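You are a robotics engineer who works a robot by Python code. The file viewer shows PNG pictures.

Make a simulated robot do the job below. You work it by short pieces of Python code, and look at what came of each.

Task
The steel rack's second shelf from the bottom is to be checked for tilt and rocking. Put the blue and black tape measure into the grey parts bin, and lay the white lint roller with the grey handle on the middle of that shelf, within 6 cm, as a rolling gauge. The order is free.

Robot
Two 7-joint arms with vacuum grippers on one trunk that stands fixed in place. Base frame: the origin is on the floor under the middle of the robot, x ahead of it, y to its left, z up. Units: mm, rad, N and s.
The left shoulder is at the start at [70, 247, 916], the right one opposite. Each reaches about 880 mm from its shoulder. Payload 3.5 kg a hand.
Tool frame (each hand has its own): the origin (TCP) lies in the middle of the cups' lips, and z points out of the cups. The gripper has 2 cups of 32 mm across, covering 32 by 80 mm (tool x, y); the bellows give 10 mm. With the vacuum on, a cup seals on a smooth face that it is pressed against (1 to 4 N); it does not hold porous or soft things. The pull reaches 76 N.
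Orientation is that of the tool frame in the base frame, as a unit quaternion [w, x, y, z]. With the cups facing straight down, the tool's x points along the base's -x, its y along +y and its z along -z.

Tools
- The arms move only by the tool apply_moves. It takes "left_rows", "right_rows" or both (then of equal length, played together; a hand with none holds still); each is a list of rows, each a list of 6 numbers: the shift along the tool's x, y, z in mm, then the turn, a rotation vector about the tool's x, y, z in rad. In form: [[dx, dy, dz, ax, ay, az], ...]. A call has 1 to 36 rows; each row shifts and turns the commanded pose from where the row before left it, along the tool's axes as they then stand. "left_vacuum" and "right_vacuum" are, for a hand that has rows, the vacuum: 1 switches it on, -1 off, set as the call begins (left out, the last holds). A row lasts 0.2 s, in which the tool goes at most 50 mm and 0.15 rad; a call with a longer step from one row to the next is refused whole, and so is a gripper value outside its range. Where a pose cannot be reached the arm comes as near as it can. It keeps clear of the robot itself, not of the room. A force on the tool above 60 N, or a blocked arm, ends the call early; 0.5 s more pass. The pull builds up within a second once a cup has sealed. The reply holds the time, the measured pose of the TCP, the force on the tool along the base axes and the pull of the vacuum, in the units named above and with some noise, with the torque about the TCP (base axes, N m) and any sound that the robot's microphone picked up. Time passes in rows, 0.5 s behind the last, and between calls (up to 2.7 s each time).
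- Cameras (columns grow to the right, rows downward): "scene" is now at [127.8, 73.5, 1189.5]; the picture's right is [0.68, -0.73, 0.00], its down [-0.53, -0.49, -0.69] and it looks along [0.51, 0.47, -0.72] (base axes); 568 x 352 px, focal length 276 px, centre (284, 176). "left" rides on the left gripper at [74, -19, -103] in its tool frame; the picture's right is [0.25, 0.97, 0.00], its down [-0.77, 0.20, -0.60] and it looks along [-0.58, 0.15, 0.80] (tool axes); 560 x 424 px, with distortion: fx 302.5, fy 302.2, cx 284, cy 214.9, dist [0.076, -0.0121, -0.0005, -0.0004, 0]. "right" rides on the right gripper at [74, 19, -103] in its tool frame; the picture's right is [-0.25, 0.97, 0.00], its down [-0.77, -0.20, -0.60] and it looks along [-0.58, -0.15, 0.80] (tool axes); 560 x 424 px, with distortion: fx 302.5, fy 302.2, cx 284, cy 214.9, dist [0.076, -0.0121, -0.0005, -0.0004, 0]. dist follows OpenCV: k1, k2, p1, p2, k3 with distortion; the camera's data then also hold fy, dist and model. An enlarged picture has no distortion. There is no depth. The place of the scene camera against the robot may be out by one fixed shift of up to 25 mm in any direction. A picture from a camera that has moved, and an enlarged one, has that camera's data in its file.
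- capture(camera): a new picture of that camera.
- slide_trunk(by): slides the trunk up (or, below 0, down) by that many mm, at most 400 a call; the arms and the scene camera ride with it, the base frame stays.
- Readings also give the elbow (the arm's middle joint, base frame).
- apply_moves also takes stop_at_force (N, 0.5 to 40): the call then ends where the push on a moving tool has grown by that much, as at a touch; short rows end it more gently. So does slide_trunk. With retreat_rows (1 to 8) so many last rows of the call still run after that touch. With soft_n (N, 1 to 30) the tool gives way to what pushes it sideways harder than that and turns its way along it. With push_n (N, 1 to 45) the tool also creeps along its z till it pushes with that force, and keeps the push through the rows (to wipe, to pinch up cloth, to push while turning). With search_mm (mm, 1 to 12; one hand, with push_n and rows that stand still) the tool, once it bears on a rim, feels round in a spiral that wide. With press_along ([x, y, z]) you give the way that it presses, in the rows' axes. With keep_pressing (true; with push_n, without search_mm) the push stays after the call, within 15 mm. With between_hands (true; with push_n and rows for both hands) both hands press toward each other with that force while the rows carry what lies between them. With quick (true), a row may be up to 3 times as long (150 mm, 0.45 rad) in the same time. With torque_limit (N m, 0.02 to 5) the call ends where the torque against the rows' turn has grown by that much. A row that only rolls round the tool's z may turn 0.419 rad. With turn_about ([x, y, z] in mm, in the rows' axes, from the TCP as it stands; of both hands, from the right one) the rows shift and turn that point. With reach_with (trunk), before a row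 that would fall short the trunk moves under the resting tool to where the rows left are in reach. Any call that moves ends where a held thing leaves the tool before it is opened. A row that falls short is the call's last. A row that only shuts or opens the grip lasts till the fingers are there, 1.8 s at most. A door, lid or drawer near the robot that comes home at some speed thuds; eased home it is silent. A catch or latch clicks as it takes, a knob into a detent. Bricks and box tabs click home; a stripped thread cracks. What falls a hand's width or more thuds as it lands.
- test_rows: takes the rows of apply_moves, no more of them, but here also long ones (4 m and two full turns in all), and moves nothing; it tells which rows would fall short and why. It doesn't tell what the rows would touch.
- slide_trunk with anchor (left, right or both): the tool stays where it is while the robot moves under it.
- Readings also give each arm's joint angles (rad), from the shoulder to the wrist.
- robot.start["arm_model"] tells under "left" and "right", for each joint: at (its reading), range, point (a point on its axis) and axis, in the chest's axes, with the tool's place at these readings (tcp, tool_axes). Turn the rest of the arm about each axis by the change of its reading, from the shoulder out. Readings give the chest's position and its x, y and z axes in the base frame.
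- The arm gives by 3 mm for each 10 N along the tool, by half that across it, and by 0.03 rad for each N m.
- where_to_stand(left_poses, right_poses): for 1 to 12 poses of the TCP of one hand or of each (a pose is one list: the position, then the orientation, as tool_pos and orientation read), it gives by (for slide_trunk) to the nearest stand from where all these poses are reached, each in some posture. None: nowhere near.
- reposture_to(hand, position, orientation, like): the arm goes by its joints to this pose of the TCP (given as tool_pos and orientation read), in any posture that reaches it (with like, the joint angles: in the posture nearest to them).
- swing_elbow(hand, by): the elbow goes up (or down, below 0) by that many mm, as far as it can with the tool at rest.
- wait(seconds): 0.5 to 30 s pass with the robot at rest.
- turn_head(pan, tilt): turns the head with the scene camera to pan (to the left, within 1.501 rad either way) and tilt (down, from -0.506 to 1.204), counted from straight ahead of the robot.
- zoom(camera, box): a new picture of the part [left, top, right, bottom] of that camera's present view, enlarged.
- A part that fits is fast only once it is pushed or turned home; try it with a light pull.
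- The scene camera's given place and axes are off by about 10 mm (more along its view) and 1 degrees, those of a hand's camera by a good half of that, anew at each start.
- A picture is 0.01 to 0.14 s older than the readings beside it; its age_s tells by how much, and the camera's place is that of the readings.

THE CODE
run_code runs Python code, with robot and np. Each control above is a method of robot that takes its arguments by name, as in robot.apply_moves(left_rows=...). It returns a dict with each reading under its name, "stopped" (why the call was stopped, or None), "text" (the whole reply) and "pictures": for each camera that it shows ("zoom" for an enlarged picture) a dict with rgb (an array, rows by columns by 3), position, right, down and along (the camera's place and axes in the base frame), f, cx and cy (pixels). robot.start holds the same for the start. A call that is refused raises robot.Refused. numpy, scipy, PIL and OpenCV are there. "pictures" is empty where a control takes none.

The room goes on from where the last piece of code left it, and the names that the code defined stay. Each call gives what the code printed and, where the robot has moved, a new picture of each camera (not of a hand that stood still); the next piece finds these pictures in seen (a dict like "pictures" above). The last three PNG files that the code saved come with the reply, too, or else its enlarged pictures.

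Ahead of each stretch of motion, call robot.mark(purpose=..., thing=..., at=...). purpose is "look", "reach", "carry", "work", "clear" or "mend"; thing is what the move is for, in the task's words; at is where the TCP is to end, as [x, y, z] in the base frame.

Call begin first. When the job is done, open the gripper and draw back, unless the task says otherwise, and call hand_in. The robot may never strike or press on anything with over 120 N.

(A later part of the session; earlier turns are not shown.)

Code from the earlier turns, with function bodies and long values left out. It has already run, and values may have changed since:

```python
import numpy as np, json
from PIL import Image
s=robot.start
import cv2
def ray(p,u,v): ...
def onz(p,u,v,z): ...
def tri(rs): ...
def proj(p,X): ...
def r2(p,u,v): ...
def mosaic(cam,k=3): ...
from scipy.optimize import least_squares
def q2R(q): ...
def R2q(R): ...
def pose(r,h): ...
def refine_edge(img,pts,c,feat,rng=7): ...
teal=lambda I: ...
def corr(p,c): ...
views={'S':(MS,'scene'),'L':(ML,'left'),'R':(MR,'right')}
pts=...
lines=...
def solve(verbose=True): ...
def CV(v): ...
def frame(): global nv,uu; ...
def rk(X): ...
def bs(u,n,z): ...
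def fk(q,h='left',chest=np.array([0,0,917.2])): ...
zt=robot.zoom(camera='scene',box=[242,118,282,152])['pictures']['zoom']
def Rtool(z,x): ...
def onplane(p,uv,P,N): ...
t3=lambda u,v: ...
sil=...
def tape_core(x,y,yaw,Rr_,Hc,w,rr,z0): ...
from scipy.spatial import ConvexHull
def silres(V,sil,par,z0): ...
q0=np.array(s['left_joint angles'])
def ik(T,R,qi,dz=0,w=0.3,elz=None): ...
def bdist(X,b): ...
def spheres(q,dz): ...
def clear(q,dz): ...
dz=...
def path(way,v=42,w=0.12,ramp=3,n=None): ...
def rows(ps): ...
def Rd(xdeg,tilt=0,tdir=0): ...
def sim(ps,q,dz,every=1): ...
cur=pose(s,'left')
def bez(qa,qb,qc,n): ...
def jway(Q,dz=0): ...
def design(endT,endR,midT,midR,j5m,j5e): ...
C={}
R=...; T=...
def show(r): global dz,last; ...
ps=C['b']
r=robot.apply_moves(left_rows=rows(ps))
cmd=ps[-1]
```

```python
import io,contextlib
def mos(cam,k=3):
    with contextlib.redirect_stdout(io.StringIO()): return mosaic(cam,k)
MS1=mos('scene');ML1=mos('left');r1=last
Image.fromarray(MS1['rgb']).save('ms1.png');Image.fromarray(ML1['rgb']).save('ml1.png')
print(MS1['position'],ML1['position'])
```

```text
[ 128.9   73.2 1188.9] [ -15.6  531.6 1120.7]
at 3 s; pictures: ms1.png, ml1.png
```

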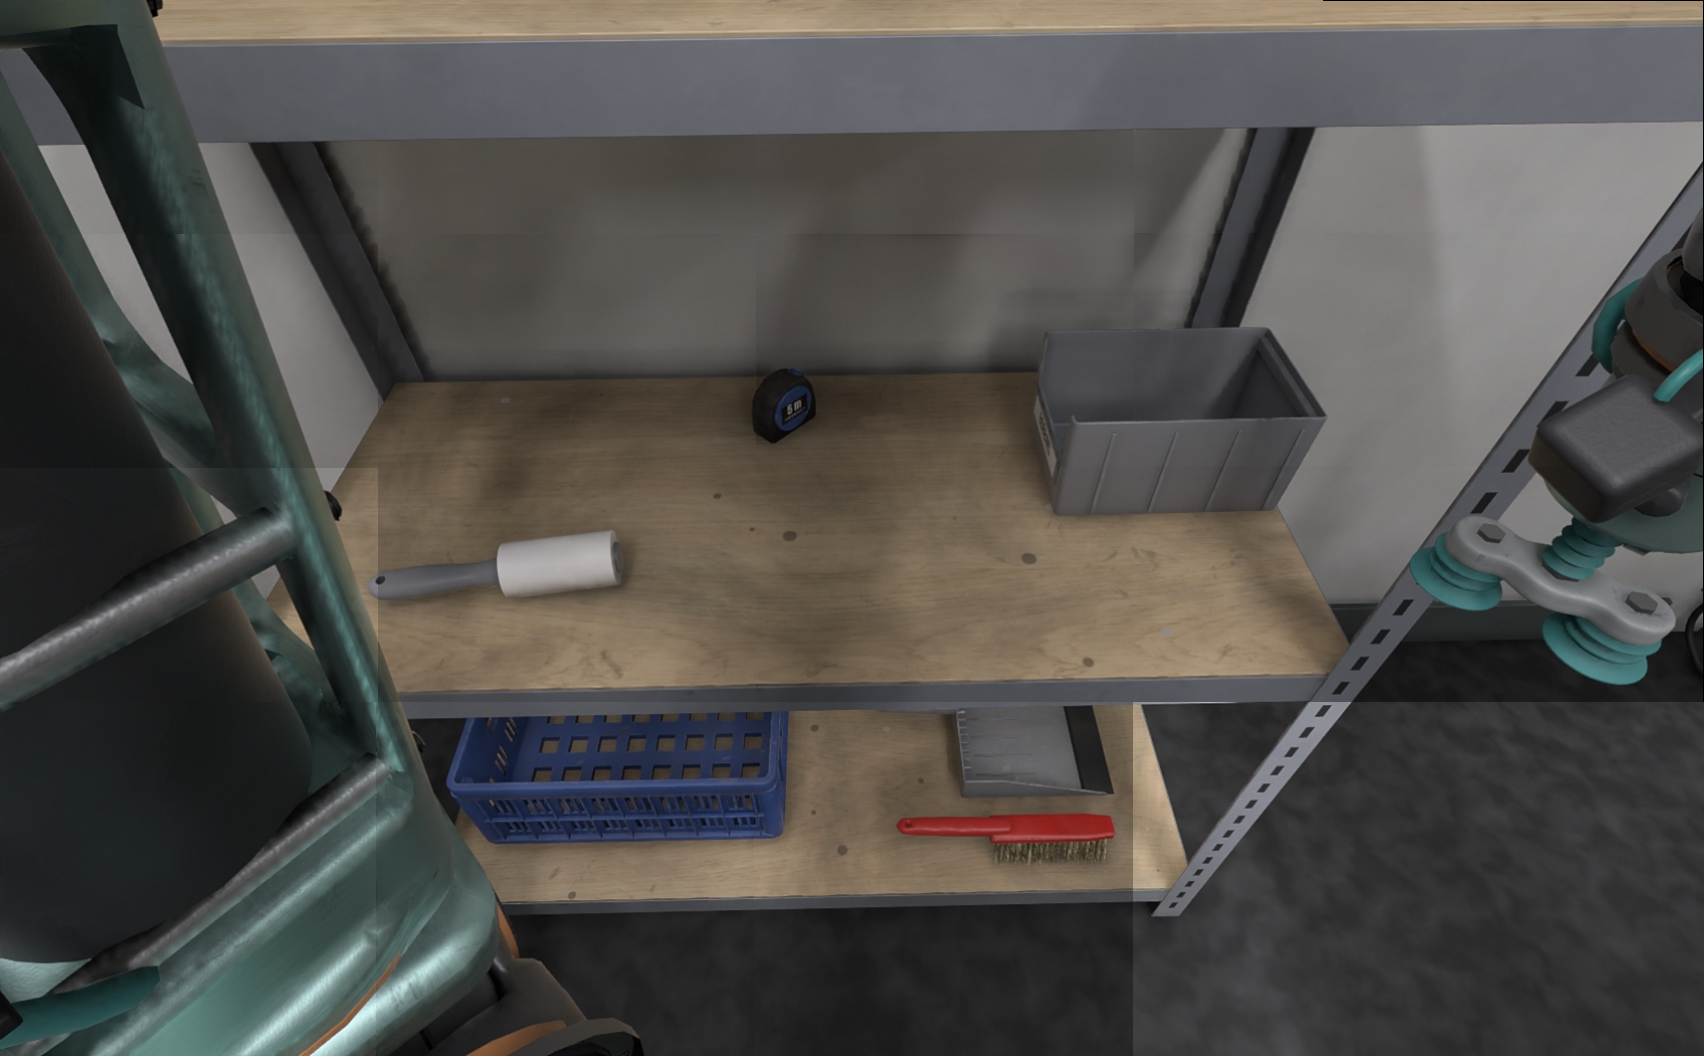

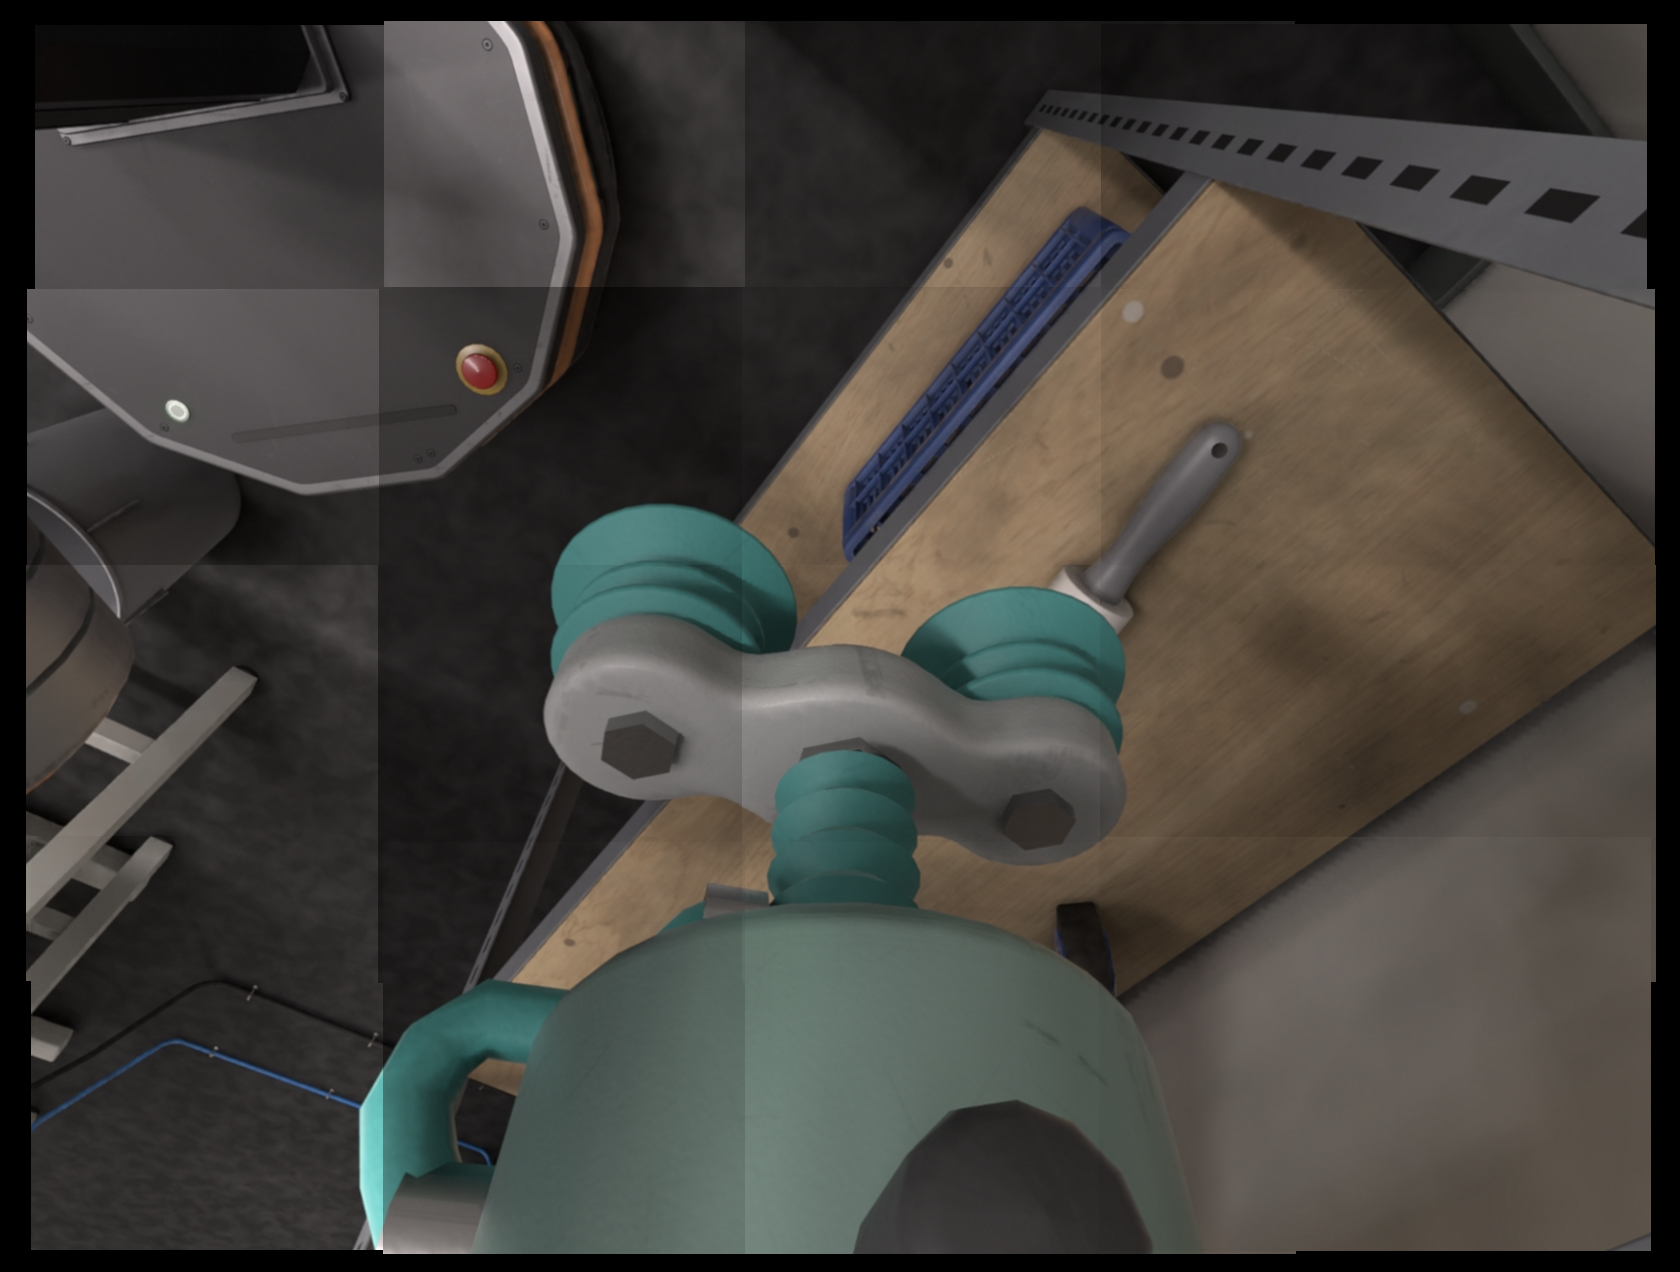

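```python
views['S1']=(MS1,'scene');views['L1']=(ML1,'left')
pts['A'][1]['S1']=(790,536);pts['B'][1]['S1']=(1028.5,558.5);pts['C'][1].update(S1=(1088.5,662),L1=(569.5,942.5))
pts['W']=('h2',{'S':(506.5,400),'S1':(505.5,400.3),'L1':(1467.5,707)})
pts['K1']=('h1',{'S':(573,894.5),'S1':(571.5,895),'L1':(948.5,263)})
pts['K2']=('h1',{'S':(843,849.5),'S1':(842,850),'L1':(793.5,532.5)})
pts['hole']=(None,{'S1':(380,580),'L1':(1219,450.5)})
lines['front2'][1]['L1']=[(1212,179),(850,596),(515,981)]
D=solve();frame();h2=D['h2']
robot.mark(purpose='reach',thing='blue and black tape measure',at=[50.,522.,772.])
r=robot.slide_trunk(by=-240);show(r);print(r['right_tool_pos'])
MS2=mos('scene');ML2=mos('left');r2_=last
Image.fromarray(MS2['rgb']).save('ms2.png');Image.fromarray(ML2['rgb']).save('ml2.png')
```

```text
ps [ 0.8 -1.4 -0.5 -0.5 -1.5 -0.8]
pright [ 1.3  0.6  3.6  0.1 -0.1 -0.2]
bBRS [-1.4  0.5]
scene [  9.345 -16.242  -8.212  -0.006  -0.018  -0.01 ] +- [1.851 1.519 1.28  0.004 0.003 0.002]
left [ 0.56  -2.1    1.151 -0.003 -0.002 -0.004] +- [0.732 0.7   1.084 0.003 0.002 0.003]
right [ 5.385  2.211 18.208  0.001 -0.001 -0.002] +- [0.772 0.719 1.035 0.003 0.004 0.003]
h1 95.178 +- 6.153
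h2 595.878 +- 2.657
h3 1093.649 +- 1.256
h3b 1054.147 +- 1.302
hb 716.421 +- 7.77
hr 706.828 +- 4.302
yaw 0.788 +- 0.003
pA [498.915 508.862] +- [1.683 1.662]
pA2 [478.65  543.444] +- [1.717 1.772]
pB [639.884 317.987] +- [1.961 1.389]
pC [576.654 209.512] +- [1.658 1.08 ]
pG [653.644 176.866] +- [1.967 1.239]
pE [597.961 385.028] +- [3.235 2.617]
pdp [770.816 176.718] +- [3.981 2.65 ]
pbFR [873.832 173.766] +- [11.017  2.667]
pbBR [974.908 278.485] +- [13.141  4.807]
pr1 [728.833 306.382] +- [4.428 2.689]
pr2 [770.183 265.466] +- [4.834 2.298]
pr3 [812.021 224.383] +- [5.255 1.94 ]
pr4 [854.287 183.334] +- [5.668 1.702]
pf1 [706.583  50.287] +- [3.444 3.05 ]
pf2 [732.214  23.74 ] +- [3.582 3.083]
pW [415.837 914.521] +- [2.36  2.971]
pK1 [162.471 608.873] +- [2.764 2.562]
pK2 [448.507 396.186] +- [2.936 2.141]
phole [185.312 710.924 632.241] +- [1.891 1.936 2.793]
lfront2 539.554 +- 1.322
lfront3 539.111 +- 0.845
lfront3b 538.444 +- 0.797
h0 0.0 +- 0.0
stopped None | t 6.7 | tcp [ 50.2 523.6 773.6] rack [-333.8  406.5  773.6] z [-0.089  0.013 -0.996] x [-0.922  0.377  0.087]
F [1.2, 0.2, 0.0] M [0.03, -0.01, -0.03] pull 0.0 q [ 2.955 -0.22  -1.778  2.107 -0.168 -1.251 -2.   ] elbow [ -48.  233. 1029.] dz -241.4 {'sh3': 95, 'sh2': 197, 'postL': 129, 'postR': 522, 'wall': 518}
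[458.1, 21.1, 711.8]
at 7 s; pictures: scene, right, left, ms2.png, ml2.png
```

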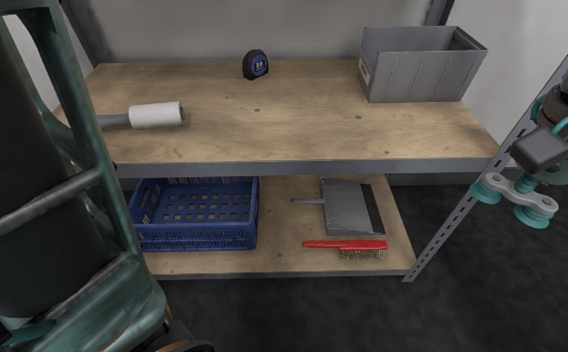

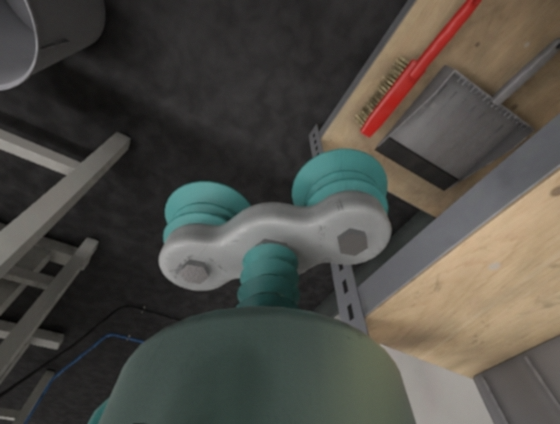

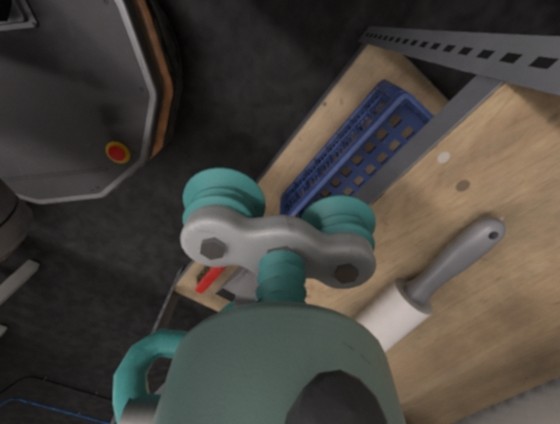

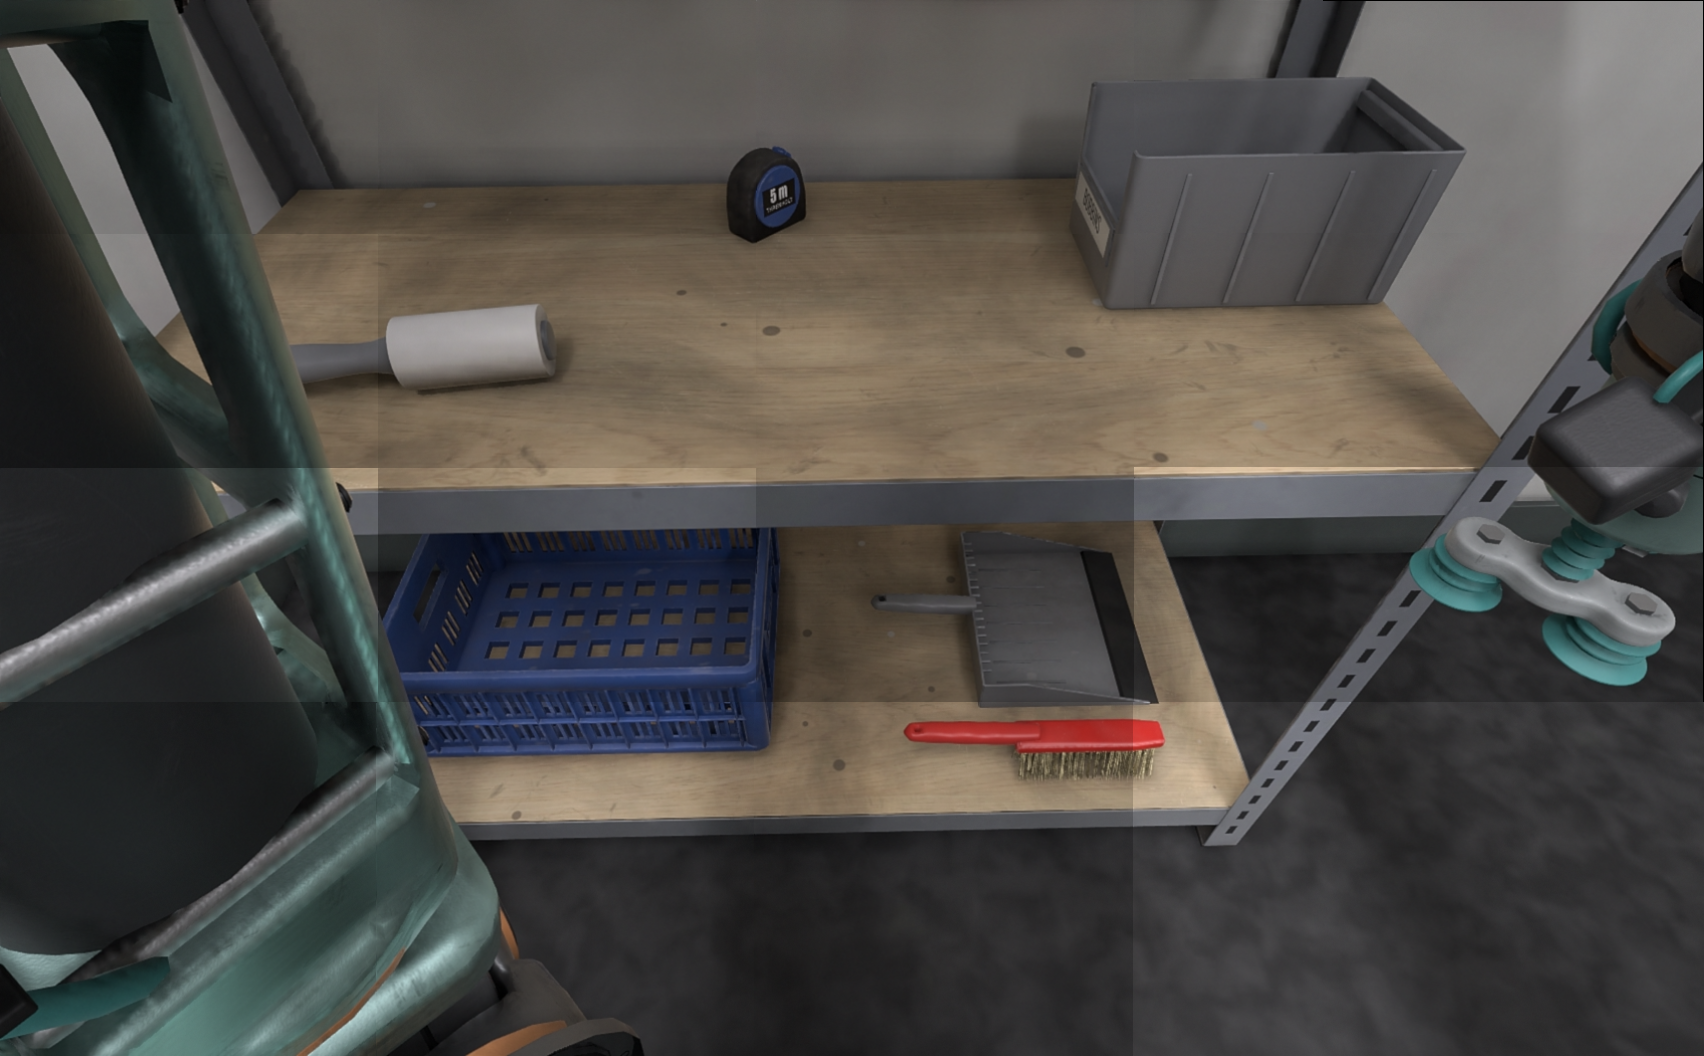

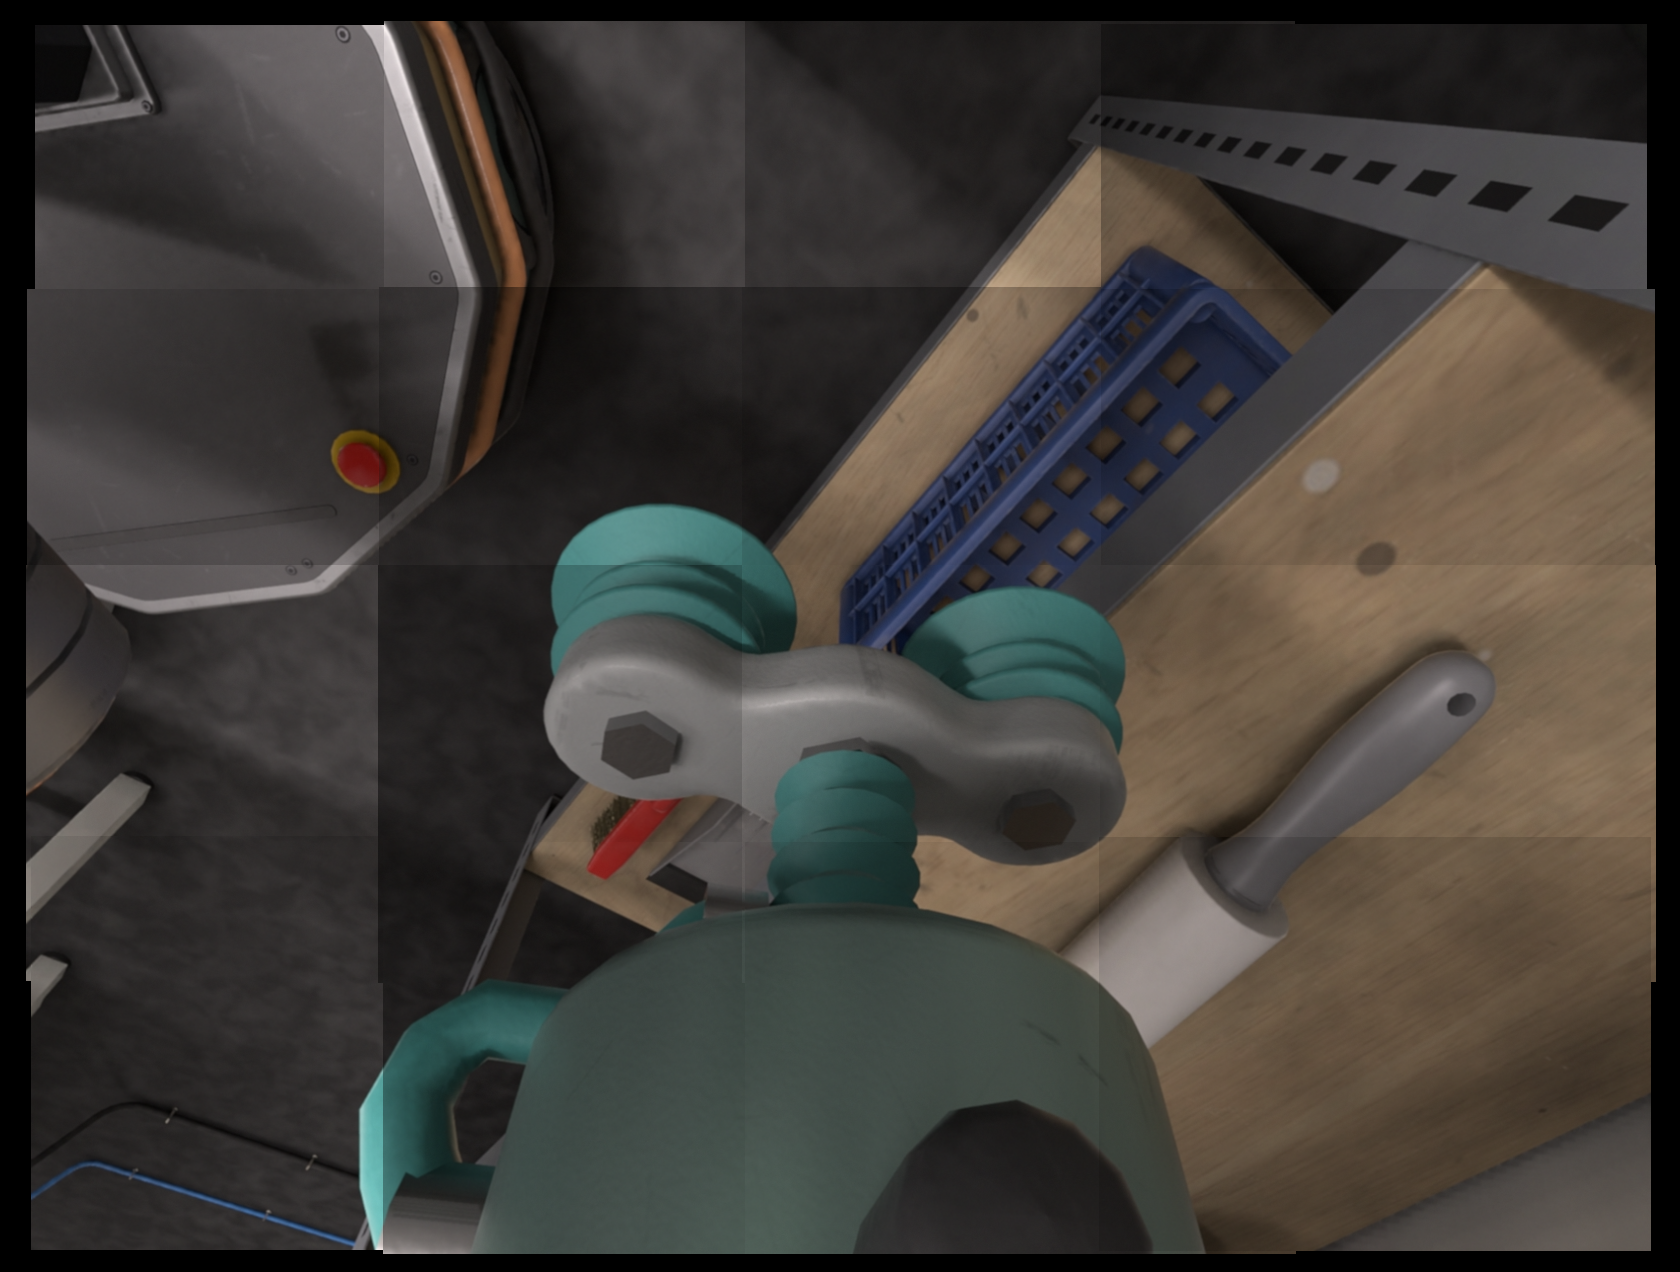

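```python
views['S2']=(MS2,'scene');views['L2']=(ML2,'left')
for n,uv in dict(A=(771,330.5),A2=(724,324.5),B=(1075.5,352),C=(1160,457),G=(1260,425),W=(429,205),E=(931.5,689),K1=(516,815.5),K2=(839,765),dp=(1157,702),bFR=(1464,150),bBR=(1372,78),r1=(1189,174),r2=(1270,173),r3=(1352,171),r4=(1434,170),f1=(1203,846),f2=(1235,845)).items():pts[n][1]['S2']=uv
pts['K1'][1]['L2']=(972.5,315.5);pts['hole'][1]['L2']=(1461.5,704.5);pts['dp'][1]['L2']=(647,877)
pts['Dk']=('h2',{'S':(718,495.5),'S2':(681.5,292.5)})
pts['P1']=('h2',{'L1':(1133,311.5),'L2':(1321,476)});pts['P2']=('h2',{'L1':(1172.5,367),'L2':(1376.5,558.5)})
lines['front2'][1]['L2']=[(1484,264),(1108,614)];lines['front2'][1]['S2']=[(360,490),(900,481),(1478,470)]
D=solve();frame();h2=D['h2']
for v,l in dict(S1=[(396,383),(335,488),(740,377),(1279,511),(1348,641)],S2=[(299,190),(160,338),(720,184),(1384,303),(1498,440)],L1=[(1355,222),(1654,546),(1654,626),(1120,998)]).items():
    print(v,[np.round(rk(onz(CV(v),*uv,h2))[:2]) for uv in l])
for n,ob in dict(lipfar={'S':(1037,388),'S2':(1080,160)},lipnear={'S':(1058,457),'S2':(1115,229)},topfar={'S':(1047,332),'S2':(1093,83)},topnear={'S':(1073,416),'S2':(1135,151)}).items():
    X,e=tri([ray(CV(v),*uv) for v,uv in ob.items()]);print(n,rk(X),e)
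print(rk(np.r_[D['pbFR'],D['hb']]),rk(np.r_[D['pbBR'],D['hb']]))
zt2=robot.zoom(camera='scene',box=[235,46,275,84])['pictures']['zoom']
def save3(z,n,g=.6,k=3):
    im=(255*(z['rgb']/255.)**g).astype(np.uint8);Image.fromarray(im).resize((im.shape[1]*k,im.shape[0]*k),Image.LANCZOS).save(n)
save3(zt2,'t2.png')
```

```text
ps [ 0.8 -1.3 -0.5 -0.4 -1.5 -0.8]
pright [ 1.3  0.5  3.6  0.   0.1 -0.1]
scene [  9.762 -15.769  -7.829  -0.004  -0.018  -0.009] +- [1.431 1.058 1.003 0.002 0.002 0.002]
left [ 0.747 -2.352  1.407 -0.005 -0.002 -0.004] +- [0.706 0.649 1.036 0.002 0.002 0.002]
right [ 5.173  2.181 18.026  0.     0.001 -0.001] +- [0.72  0.692 1.019 0.003 0.003 0.003]
h1 100.461 +- 3.556
h2 598.111 +- 1.464
h3 1093.851 +- 1.165
h3b 1054.378 +- 1.221
hb 722.013 +- 2.381
hr 710.109 +- 1.829
yaw 0.787 +- 0.002
pA [499.127 508.258] +- [1.437 1.26 ]
pA2 [479.043 542.517] +- [1.481 1.354]
pB [639.426 317.889] +- [1.555 1.088]
pC [576.315 209.755] +- [1.326 0.85 ]
pG [653.069 177.122] +- [1.562 0.947]
pE [597.797 385.111] +- [2.516 1.947]
pdp [769.719 177.902] +- [3.096 1.853]
pbFR [866.965 172.85 ] +- [3.498 1.375]
pbBR [967.612 275.703] +- [4.424 2.024]
pr1 [726.647 305.308] +- [2.126 1.421]
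pr2 [767.605 264.631] +- [2.35  1.335]
pr3 [809.36  223.782] +- [2.505 1.278]
pr4 [851.192 182.744] +- [2.693 1.293]
pf1 [707.625  52.298] +- [2.55  2.067]
pf2 [733.769  25.767] +- [2.657 2.067]
pW [416.595 913.159] +- [2.009 2.191]
pK1 [164.304 607.877] +- [1.93  1.903]
pK2 [448.962 396.178] +- [2.194 1.681]
phole [186.293 710.285 634.324] +- [1.529 1.485 1.785]
pDk [485.859 605.494] +- [1.784 1.88 ]
pP1 [114.414 670.098] +- [1.173 1.188]
pP2 [147.85  693.389] +- [1.241 1.278]
lfront2 539.291 +- 1.054
lfront3 538.982 +- 0.799
lfront3b 538.387 +- 0.763
h0 0.0 +- 0.0
S1 [array([-492.,  979.]), array([-491.,  795.]), array([-74., 979.]), array([495., 734.]), array([496., 572.])]
S2 [array([-491.,  978.]), array([-487.,  717.]), array([-69., 977.]), array([494., 737.]), array([492., 566.])]
L1 [array([-494.,  614.]), array([-493.,  922.]), array([-463.,  980.]), array([ 26., 983.])]
lipfar [255.454 853.33  668.894] [0.2, 0.2]
lipnear [263.697 758.273 655.43 ] [2.0, 2.0]
topfar [261.944 879.462 720.691] [0.1, 0.1]
topnear [260.458 740.347 722.347] [0.1, 0.1]
[492.29  734.272 722.013] [491.02  878.171 722.013]
at 7 s; pictures: t2.png
```

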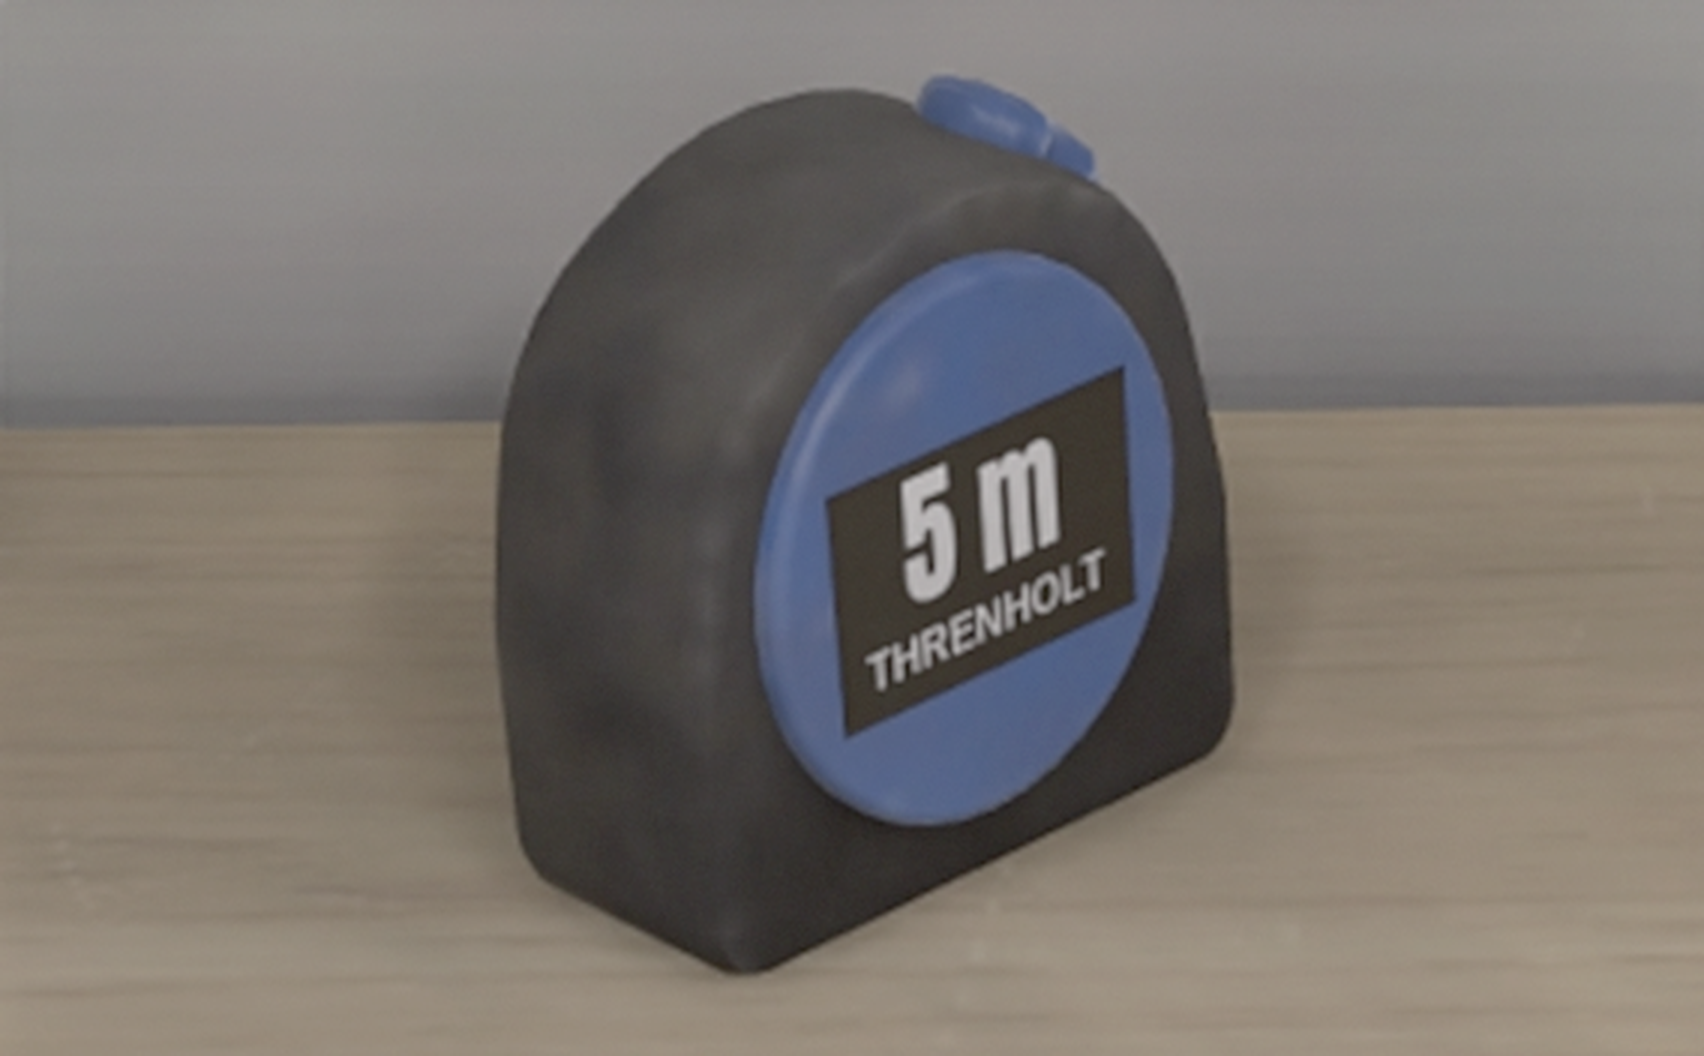

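```python
sil2=np.array([(748,974),(850,931),(1000,856),(1190,764),(1220,742),(1235,690),(1230,560),(1222,470),(1195,350),(1175,280),(1140,218),(890,98),(840,89),(780,98),(720,125),(660,166),(600,226),(550,292),(515,370),(500,460),(496,580),(505,720),(518,840),(540,876),(620,917),(700,957)])/3
def hd(uv,pts_):
    H=ConvexHull(uv);Vv=uv[H.vertices];A=Vv;B=np.roll(Vv,-1,0)
    t=np.clip(np.einsum('ijk,jk->ij',pts_[:,None]-A,B-A)/((B-A)**2).sum(1),0,1)
    d=np.linalg.norm(pts_[:,None]-(A+t[...,None]*(B-A)),axis=2).min(1)
    return d*np.sign((pts_@H.equations[:,:2].T+H.equations[:,2]).max(1))
def silres(V,sil,par,z0):
    P=tape_core(*par,z0);dep=(P.mean(0)-V['position'])@V['along']
    return hd(proj(V,P),sil)*dep/V['f']-par[6]
ZT=corr(zt,D['scene']+D['vS']);ZT2=corr(zt2,D['scene']+D['vS2'])
o=least_squares(lambda p:np.r_[silres(ZT,sil,p,h2),silres(ZT2,sil2,p,h2)],[617,642,0,35,35,36,4]);print(o.x,np.round(o.fun,1));TP=o.x
lab1=np.array([(817,567),(1080,400),(1087,574),(830,742)])/3;lab2=np.array([(827,499),(1123,365),(1135,598),(847,739)])/3
for a_,b_ in zip(lab1,lab2):print(tri([ray(ZT,*a_),ray(ZT2,*b_)]))
print([onz(CV('L1'),*uv,h2+2) for uv in[(1057,906),(1094,903)]])
tc=np.array([TP[0],TP[1],h2+TP[4]])
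Rg=Rd(90,35,0);print(Rg)
Tg=tc-TP[3]*Rg[:,2]+24*Rg[:,1]
cur=pose(last,'left')
way=[cur,(bs(-265,560,745),Rd(135,10,20)),(bs(-160,720,750),Rd(108,25,8)),(Tg-75*Rg[:,2],Rg)]
ps=path(way);print(len(ps),robot.test_rows(left_rows=rows(ps+[(Tg,Rg)]))['text']);qq=sim(ps,np.array(last['left_joint angles']),dz)
# whole trip to the bin
off=Tg-tc
trip=[(Tg,Rg),(Tg+bs(60,-40,95),Rg),(bs(200,808,tc[2]+95)+off,Rg),(bs(325,808,tc[2]+95)+off,Rg),(bs(325,808,tc[2])+off,Rg)]
print(robot.test_rows(left_rows=rows(ps+trip))['text']);sim(trip,qq,dz)
```

```text
[613.647 637.509   0.02   35.823  32.108  34.798   6.565] [-0.1 -0.3 -0.3 -0.2  0.   0.3 -1.1 -0.3  0.7  0.5  0.3 -0.1 -0.6 -0.3
  0.2  0.  -0.   0.5  0.4 -0.5 -0.5  0.5  0.7  0.5  0.6  0.4  0.   0.3
 -0.  -1.  -0.2  0.6  0.5  0.5  0.  -0.6 -0.7 -0.5  0.1  0.3 -0.3 -0.2
  0.5  0.5  0.1 -0.2 -0. ]
(array([594.112, 618.91 , 643.656]), [0.0, 0.0])
(array([632.503, 619.115, 643.942]), [0.0, 0.0])
(array([631.617, 618.452, 621.346]), [0.1, 0.1])
(array([593.98 , 618.972, 620.153]), [0.0, 0.0])
[array([582.074, 623.011, 600.111]), array([582.367, 653.202, 600.111])]
[[ 0.     0.819  0.574]
 [ 1.    -0.     0.   ]
 [ 0.     0.574 -0.819]]
17 every row is in reach
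0 [-334.  406.  774.] [ 2.96 -0.22 -1.78  2.1  -0.17 -1.25 -2.  ] 0.0 el [ -49.  232. 1026.] j5 [-264.  368.  986.] [94, 198, 128, 523, 518]
1 [-331.  414.  772.] [ 2.97 -0.22 -1.76  2.1  -0.19 -1.25 -1.98] 0.0 el [ -52.  231. 1027.] j5 [-264.  371.  985.] [91, 193, 127, 526, 513]
2 [-323.  434.  767.] [ 2.97 -0.2  -1.74  2.09 -0.29 -1.22 -1.91] 0.0 el [ -56.  236. 1028.] j5 [-266.  379.  982.] [83, 180, 123, 527, 498]
3 [-309.  466.  760.] [ 2.97 -0.16 -1.7   2.08 -0.43 -1.17 -1.83] 0.0 el [ -65.  247. 1029.] j5 [-270.  396.  977.] [74, 164, 99, 530, 475]
4 [-293.  503.  752.] [ 2.97 -0.11 -1.64  2.04 -0.56 -1.11 -1.76] 0.0 el [ -77.  261. 1029.] j5 [-273.  419.  971.] [67, 152, 78, 533, 443]
5 [-276.  539.  747.] [ 2.97 -0.05 -1.58  2.   -0.64 -1.05 -1.72] 0.0 el [ -89.  276. 1029.] j5 [-274.  444.  965.] [62, 143, 69, 538, 407]
6 [-257.  575.  744.] [ 2.97 -0.   -1.5   1.95 -0.7  -0.99 -1.7 ] 0.0 el [-100.  290. 1028.] j5 [-272.  470.  961.] [51, 137, 77, 542, 372]
7 [-237.  610.  745.] [ 2.97  0.04 -1.43  1.89 -0.73 -0.94 -1.7 ] 0.0 el [-110.  303. 1025.] j5 [-267.  496.  958.] [41, 136, 92, 546, 339]
8 [-215.  644.  746.] [ 2.96  0.09 -1.35  1.82 -0.76 -0.9  -1.71] 0.0 el [-118.  318. 1022.] j5 [-260.  523.  956.] [35, 136, 115, 549, 306]
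9 [-192.  677.  749.] [ 2.94  0.14 -1.28  1.75 -0.78 -0.85 -1.72] 0.0 el [-124.  336. 1017.] j5 [-251.  551.  954.] [30, 137, 148, 549, 274]
10 [-167.  710.  750.] [ 2.91  0.19 -1.21  1.67 -0.79 -0.81 -1.73] 0.0 el [-128.  355. 1010.] j5 [-240.  580.  950.] [26, 137, 161, 547, 243]
11 [-142.  743.  749.] [ 2.87  0.24 -1.14  1.58 -0.81 -0.78 -1.74] 0.0 el [-130.  377. 1000.] j5 [-227.  609.  945.] [27, 135, 176, 543, 212]
12 [-116.  774.  747.] [ 2.82  0.29 -1.07  1.49 -0.81 -0.75 -1.74] 0.0 el [-131.  400.  989.] j5 [-212.  639.  937.] [31, 131, 197, 538, 182]
13 [-89. 805. 743.] [ 2.76  0.35 -0.99  1.38 -0.81 -0.73 -1.74] 0.0 el [-131.  424.  974.] j5 [-196.  669.  928.] [38, 126, 221, 533, 153]
14 [-66. 831. 739.] [ 2.7   0.4  -0.92  1.27 -0.81 -0.72 -1.74] 0.0 el [-130.  446.  958.] j5 [-182.  695.  919.] [46, 121, 238, 529, 124]
15 [-52. 848. 736.] [ 2.66  0.43 -0.87  1.2  -0.81 -0.72 -1.74] 0.0 el [-130.  460.  946.] j5 [-173.  712.  912.] [55, 117, 247, 527, 106]
16 [-46. 854. 735.] [ 2.65  0.44 -0.85  1.17 -0.81 -0.72 -1.75] 0.0 el [-130.  465.  941.] j5 [-170.  718.  910.] [59, 116, 250, 526, 99]
every row is in reach
0 [-16. 884. 673.] [ 2.49  0.48 -0.77  1.11 -0.77 -0.62 -1.75] 0.0 el [-110.  499.  906.] j5 [-139.  750.  855.] [82, 55, 280, 503, 69]
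1 [ 44. 844. 768.] [ 2.61  0.34 -0.72  1.12 -0.75 -0.76 -1.61] 0.0 el [-88. 454. 948.] j5 [-86. 712. 939.] [46, 150, 312, 467, 109]
2 [199. 807. 768.] [ 2.5   0.14 -0.53  1.06 -0.65 -0.74 -1.41] 0.0 el [ -7. 435. 941.] j5 [ 63. 683. 941.] [50, 150, 375, 313, 146]
3 [324. 807. 768.] [ 2.22  0.13 -0.23  0.56 -0.44 -1.01 -1.34] 0.2 el [ 48. 474. 867.] j5 [182. 687. 921.] [71, 149, 383, 212, 146]
4 [324. 807. 673.] [ 2.23  0.07 -0.32  0.88 -0.42 -0.7  -1.38] 0.1 el [ 62. 461. 871.] j5 [188. 685. 850.] [127, 55, 386, 212, 146]
at 7 s; pictures: scene
```

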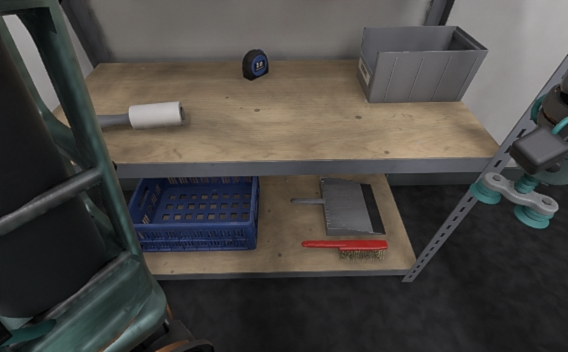

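```python
Rg=Rd(90.5,35,0.5)
Tg=tc-TP[3]*Rg[:,2]+24*Rg[:,1]
way=[cur,(bs(-262,555,722),Rd(135,12,25)),(bs(-160,720,722),Rd(108,28,10)),(Tg-60*Rg[:,2],Rg)]
ps=path(way);t=robot.test_rows(left_rows=rows(ps))['text'];print(t);sim(ps,np.array(last['left_joint angles']),dz,3)
assert 'every row' in t
robot.mark(purpose='reach',thing='blue and black tape measure',at=[float(x) for x in ps[-1][0]])
r=robot.apply_moves(left_rows=rows(ps));show(r);cmd=ps[-1];print(cmd[0])
ML3=mos('left');r3=last;Image.fromarray(ML3['rgb']).save('ml3.png')
```

```text
every row is in reach
0 [-334.  406.  774.] [ 2.96 -0.22 -1.78  2.1  -0.17 -1.25 -2.  ] 0.0 el [ -49.  232. 1026.] j5 [-264.  368.  986.] [94, 198, 128, 523, 518]
3 [-309.  460.  751.] [ 2.97 -0.17 -1.7   2.12 -0.4  -1.14 -1.85] 0.0 el [ -62.  244. 1029.] j5 [-266.  390.  970.] [85, 158, 106, 529, 483]
6 [-259.  560.  721.] [ 2.97 -0.03 -1.52  2.06 -0.62 -0.9  -1.78] 0.0 el [ -93.  282. 1028.] j5 [-266.  453.  942.] [76, 113, 77, 539, 388]
9 [-202.  659.  718.] [ 2.94  0.11 -1.32  1.9  -0.71 -0.73 -1.81] 0.0 el [-118.  327. 1019.] j5 [-253.  527.  929.] [56, 106, 128, 546, 293]
12 [-134.  754.  723.] [ 2.85  0.26 -1.11  1.64 -0.76 -0.65 -1.82] 0.0 el [-129.  385.  996.] j5 [-221.  613.  919.] [41, 107, 183, 539, 202]
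15 [-59. 838. 723.] [ 2.68  0.4  -0.89  1.29 -0.77 -0.68 -1.78] 0.0 el [-127.  451.  953.] j5 [-174.  700.  904.] [53, 105, 245, 525, 119]
17 [-40. 860. 722.] [ 2.63  0.45 -0.82  1.18 -0.77 -0.7  -1.77] 0.0 el [-127.  470.  937.] j5 [-162.  722.  899.] [63, 104, 256, 523, 94]
stopped None | t 10.5 | tcp [578.8 634.4 720. ] rack [-37.6 857.9 720. ] z [ 0.572  0.002 -0.82 ] x [-0.005  1.    -0.002]
F [0.4, 0.2, 0.3] M [0.0, -0.03, 0.0] pull 0.0 q [ 2.524  0.401 -0.993  1.117 -1.035 -0.586 -1.583] elbow [-101.  480.  929.] dz -241.6 {'sh3': 69, 'sh2': 102, 'postL': 267, 'postR': 494, 'wall': 96}
left joints allow a turn about the tool's z of [1.571, -6.109]
[578.346 637.201 722.478]
at 10 s; pictures: scene, left, ml3.png
```

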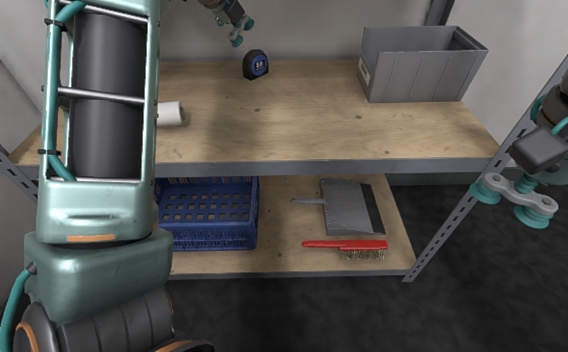

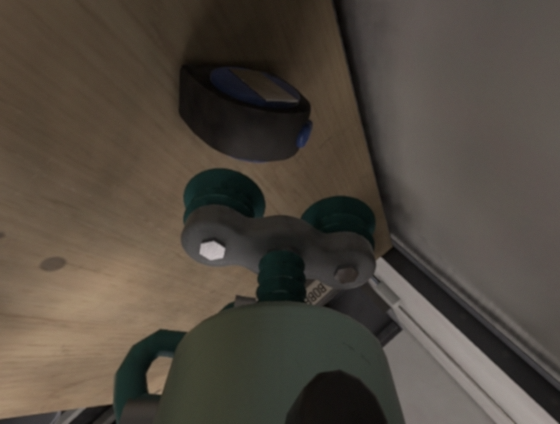

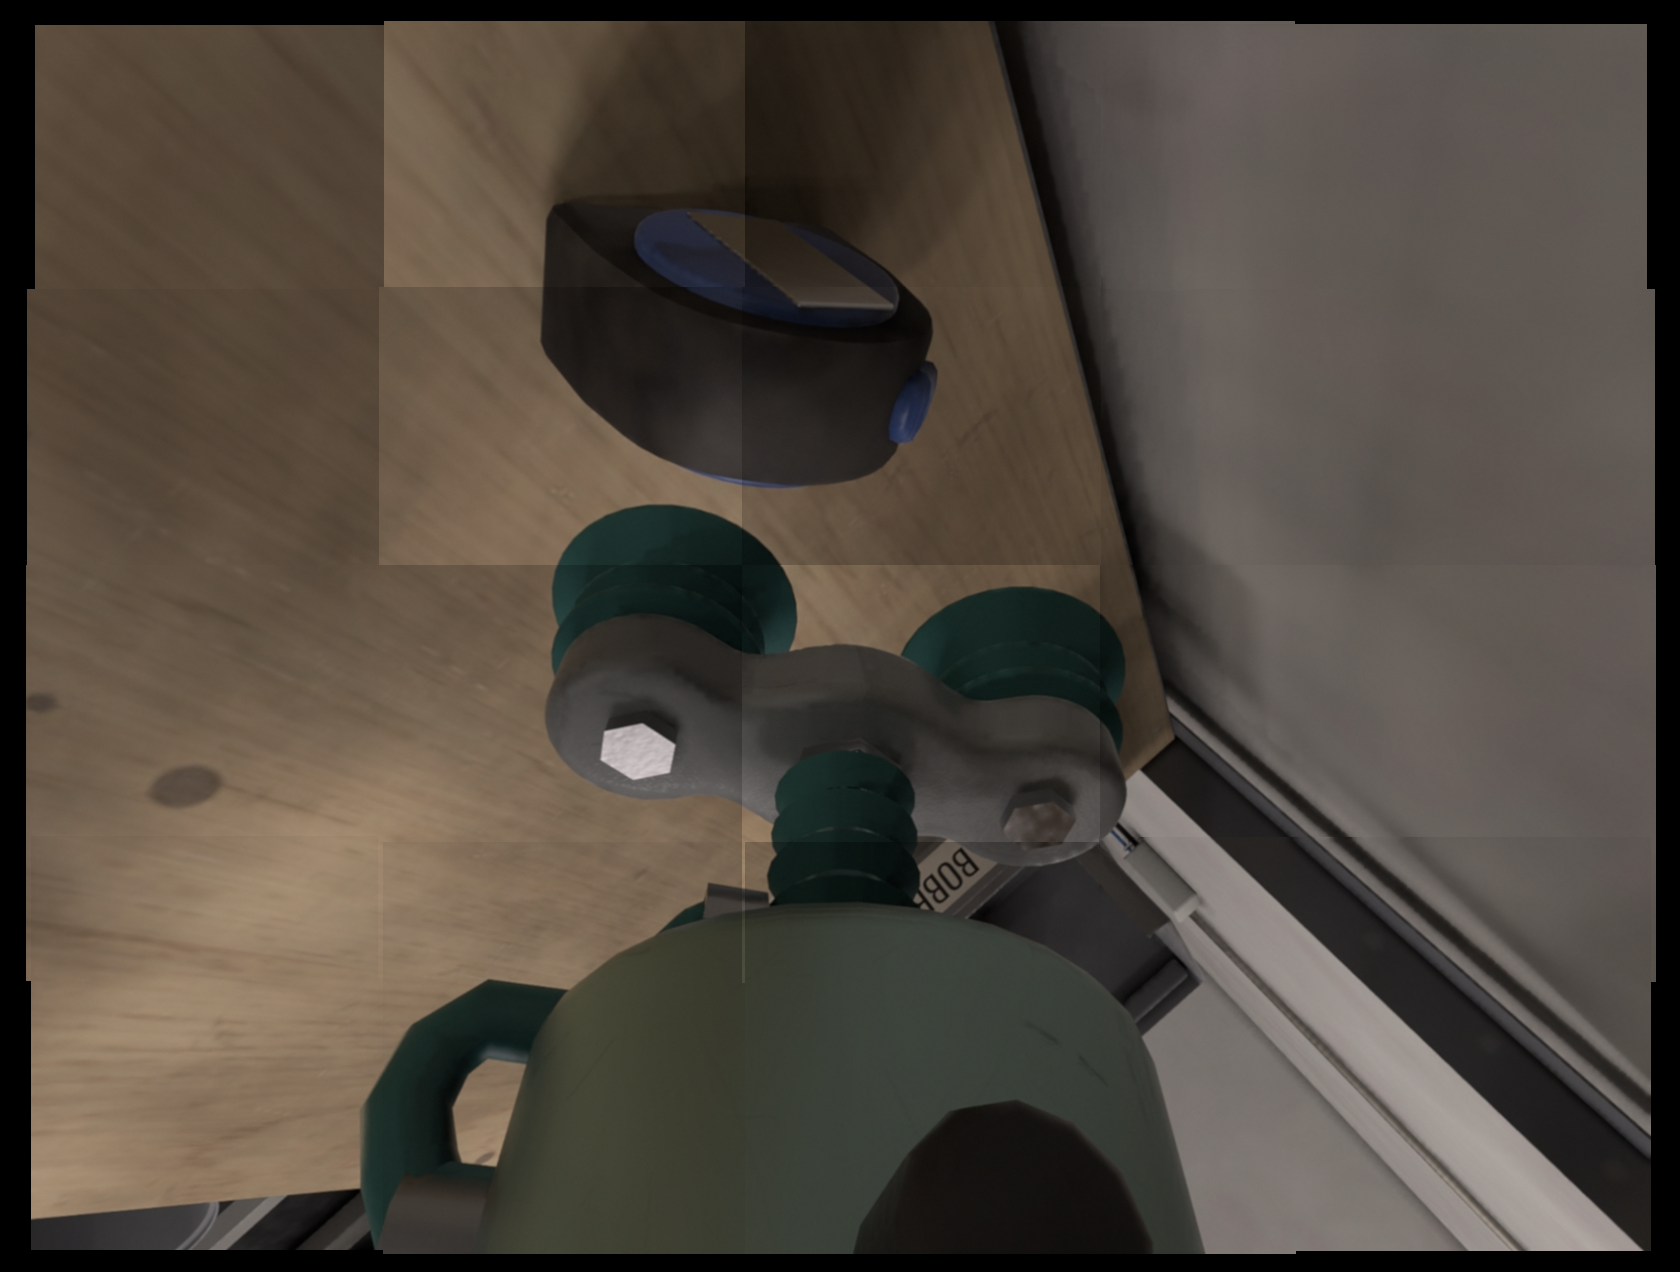

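```python
c=robot.capture(camera='left');print(c['text']);print(ML3['position'],r3['pictures']['left']['position'],c['pictures']['left']['position'])
views['L3']=(ML3,'left');pts['A'][1]['L3']=(185,787);pts['A2'][1]['L3']=(41,702.5)
D=solve(False);frame();h2=D['h2'];print(h2,D['left'],D['vL3'])
L3=CV('L3')
sil3=np.array([(547,220),(544,280),(541,340),(560,371),(585,402),(620,432),(660,458),(830,484),(865,476),(890,458),(932,330),(926,305),(900,277),(860,250),(600,204)],float)
ZT=corr(zt,D['scene']+D['vS']);ZT2=corr(zt2,D['scene']+D['vS2'])
print(np.round(silres(L3,sil3,TP,h2),1))
o=least_squares(lambda p:np.r_[silres(ZT,sil,p[:7],p[7]),silres(ZT2,sil2,p[:7],p[7]),2*silres(L3,sil3,p[:7],p[7])],np.r_[TP,h2]);print(o.x,np.round(o.fun,1));TP=o.x[:7];tz=o.x[7]
zs=robot.zoom(camera='scene',box=[205,5,290,85])['pictures']['zoom'];ZS=corr(zs,D['scene']+D['vS2'])
T,R=pose(c,'left') if 'left_tool_pos' in c else pose(r3,'left')
th=np.linspace(0,2*np.pi,40)
def ring(T,R,y,rad=16):return T+np.c_[rad*np.cos(th),y+rad*np.sin(th),0*th]@R.T
def draw(V,sets,name,k=1,g=.6,crop=None):
    im=(255*(V['rgb']/255.)**g).astype(np.uint8);im=cv2.resize(im,None,fx=k,fy=k,interpolation=cv2.INTER_CUBIC)
    for P,col in sets:
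        for u_,v_ in proj(V,P)*k:cv2.circle(im,(int(u_),int(v_)),2,col,-1)
    if crop:im=im[crop[1]:crop[3],crop[0]:crop[2]]
    Image.fromarray(im).save(name)
tc=np.array([TP[0],TP[1],tz+TP[4]]);Tg=tc-TP[3]*Rg[:,2]+24*Rg[:,1];print(Tg,R.T@(Tg-T))
draw(ZS,[(ring(T,R,24),(255,0,0)),(ring(T,R,-24),(255,0,0)),(ring(Tg,Rg,-24),(255,255,0))],'a.png',3)
draw(L3,[(ring(T,R,24),(255,0,0)),(ring(T,R,-24),(255,0,0)),(ring(Tg+3*Rg[:,2],Rg,-24),(255,255,0)),(tape_core(*TP,tz),(0,255,0))],'b.png',1,crop=(400,100,1200,800))
```

```text
taken
Traceback (most recent call last):
  File "code20", line 2, in <module>
    c=robot.capture(camera='left');print(c['text']);print(ML3['position'],r3['pictures']['left']['position'],c['pictures']['left']['position'])
                                                                          ~~~~~~~~~~~~~~^^^^^^^^
KeyError: 'left'
at 10 s; pictures: none, as the robot has not moved
```

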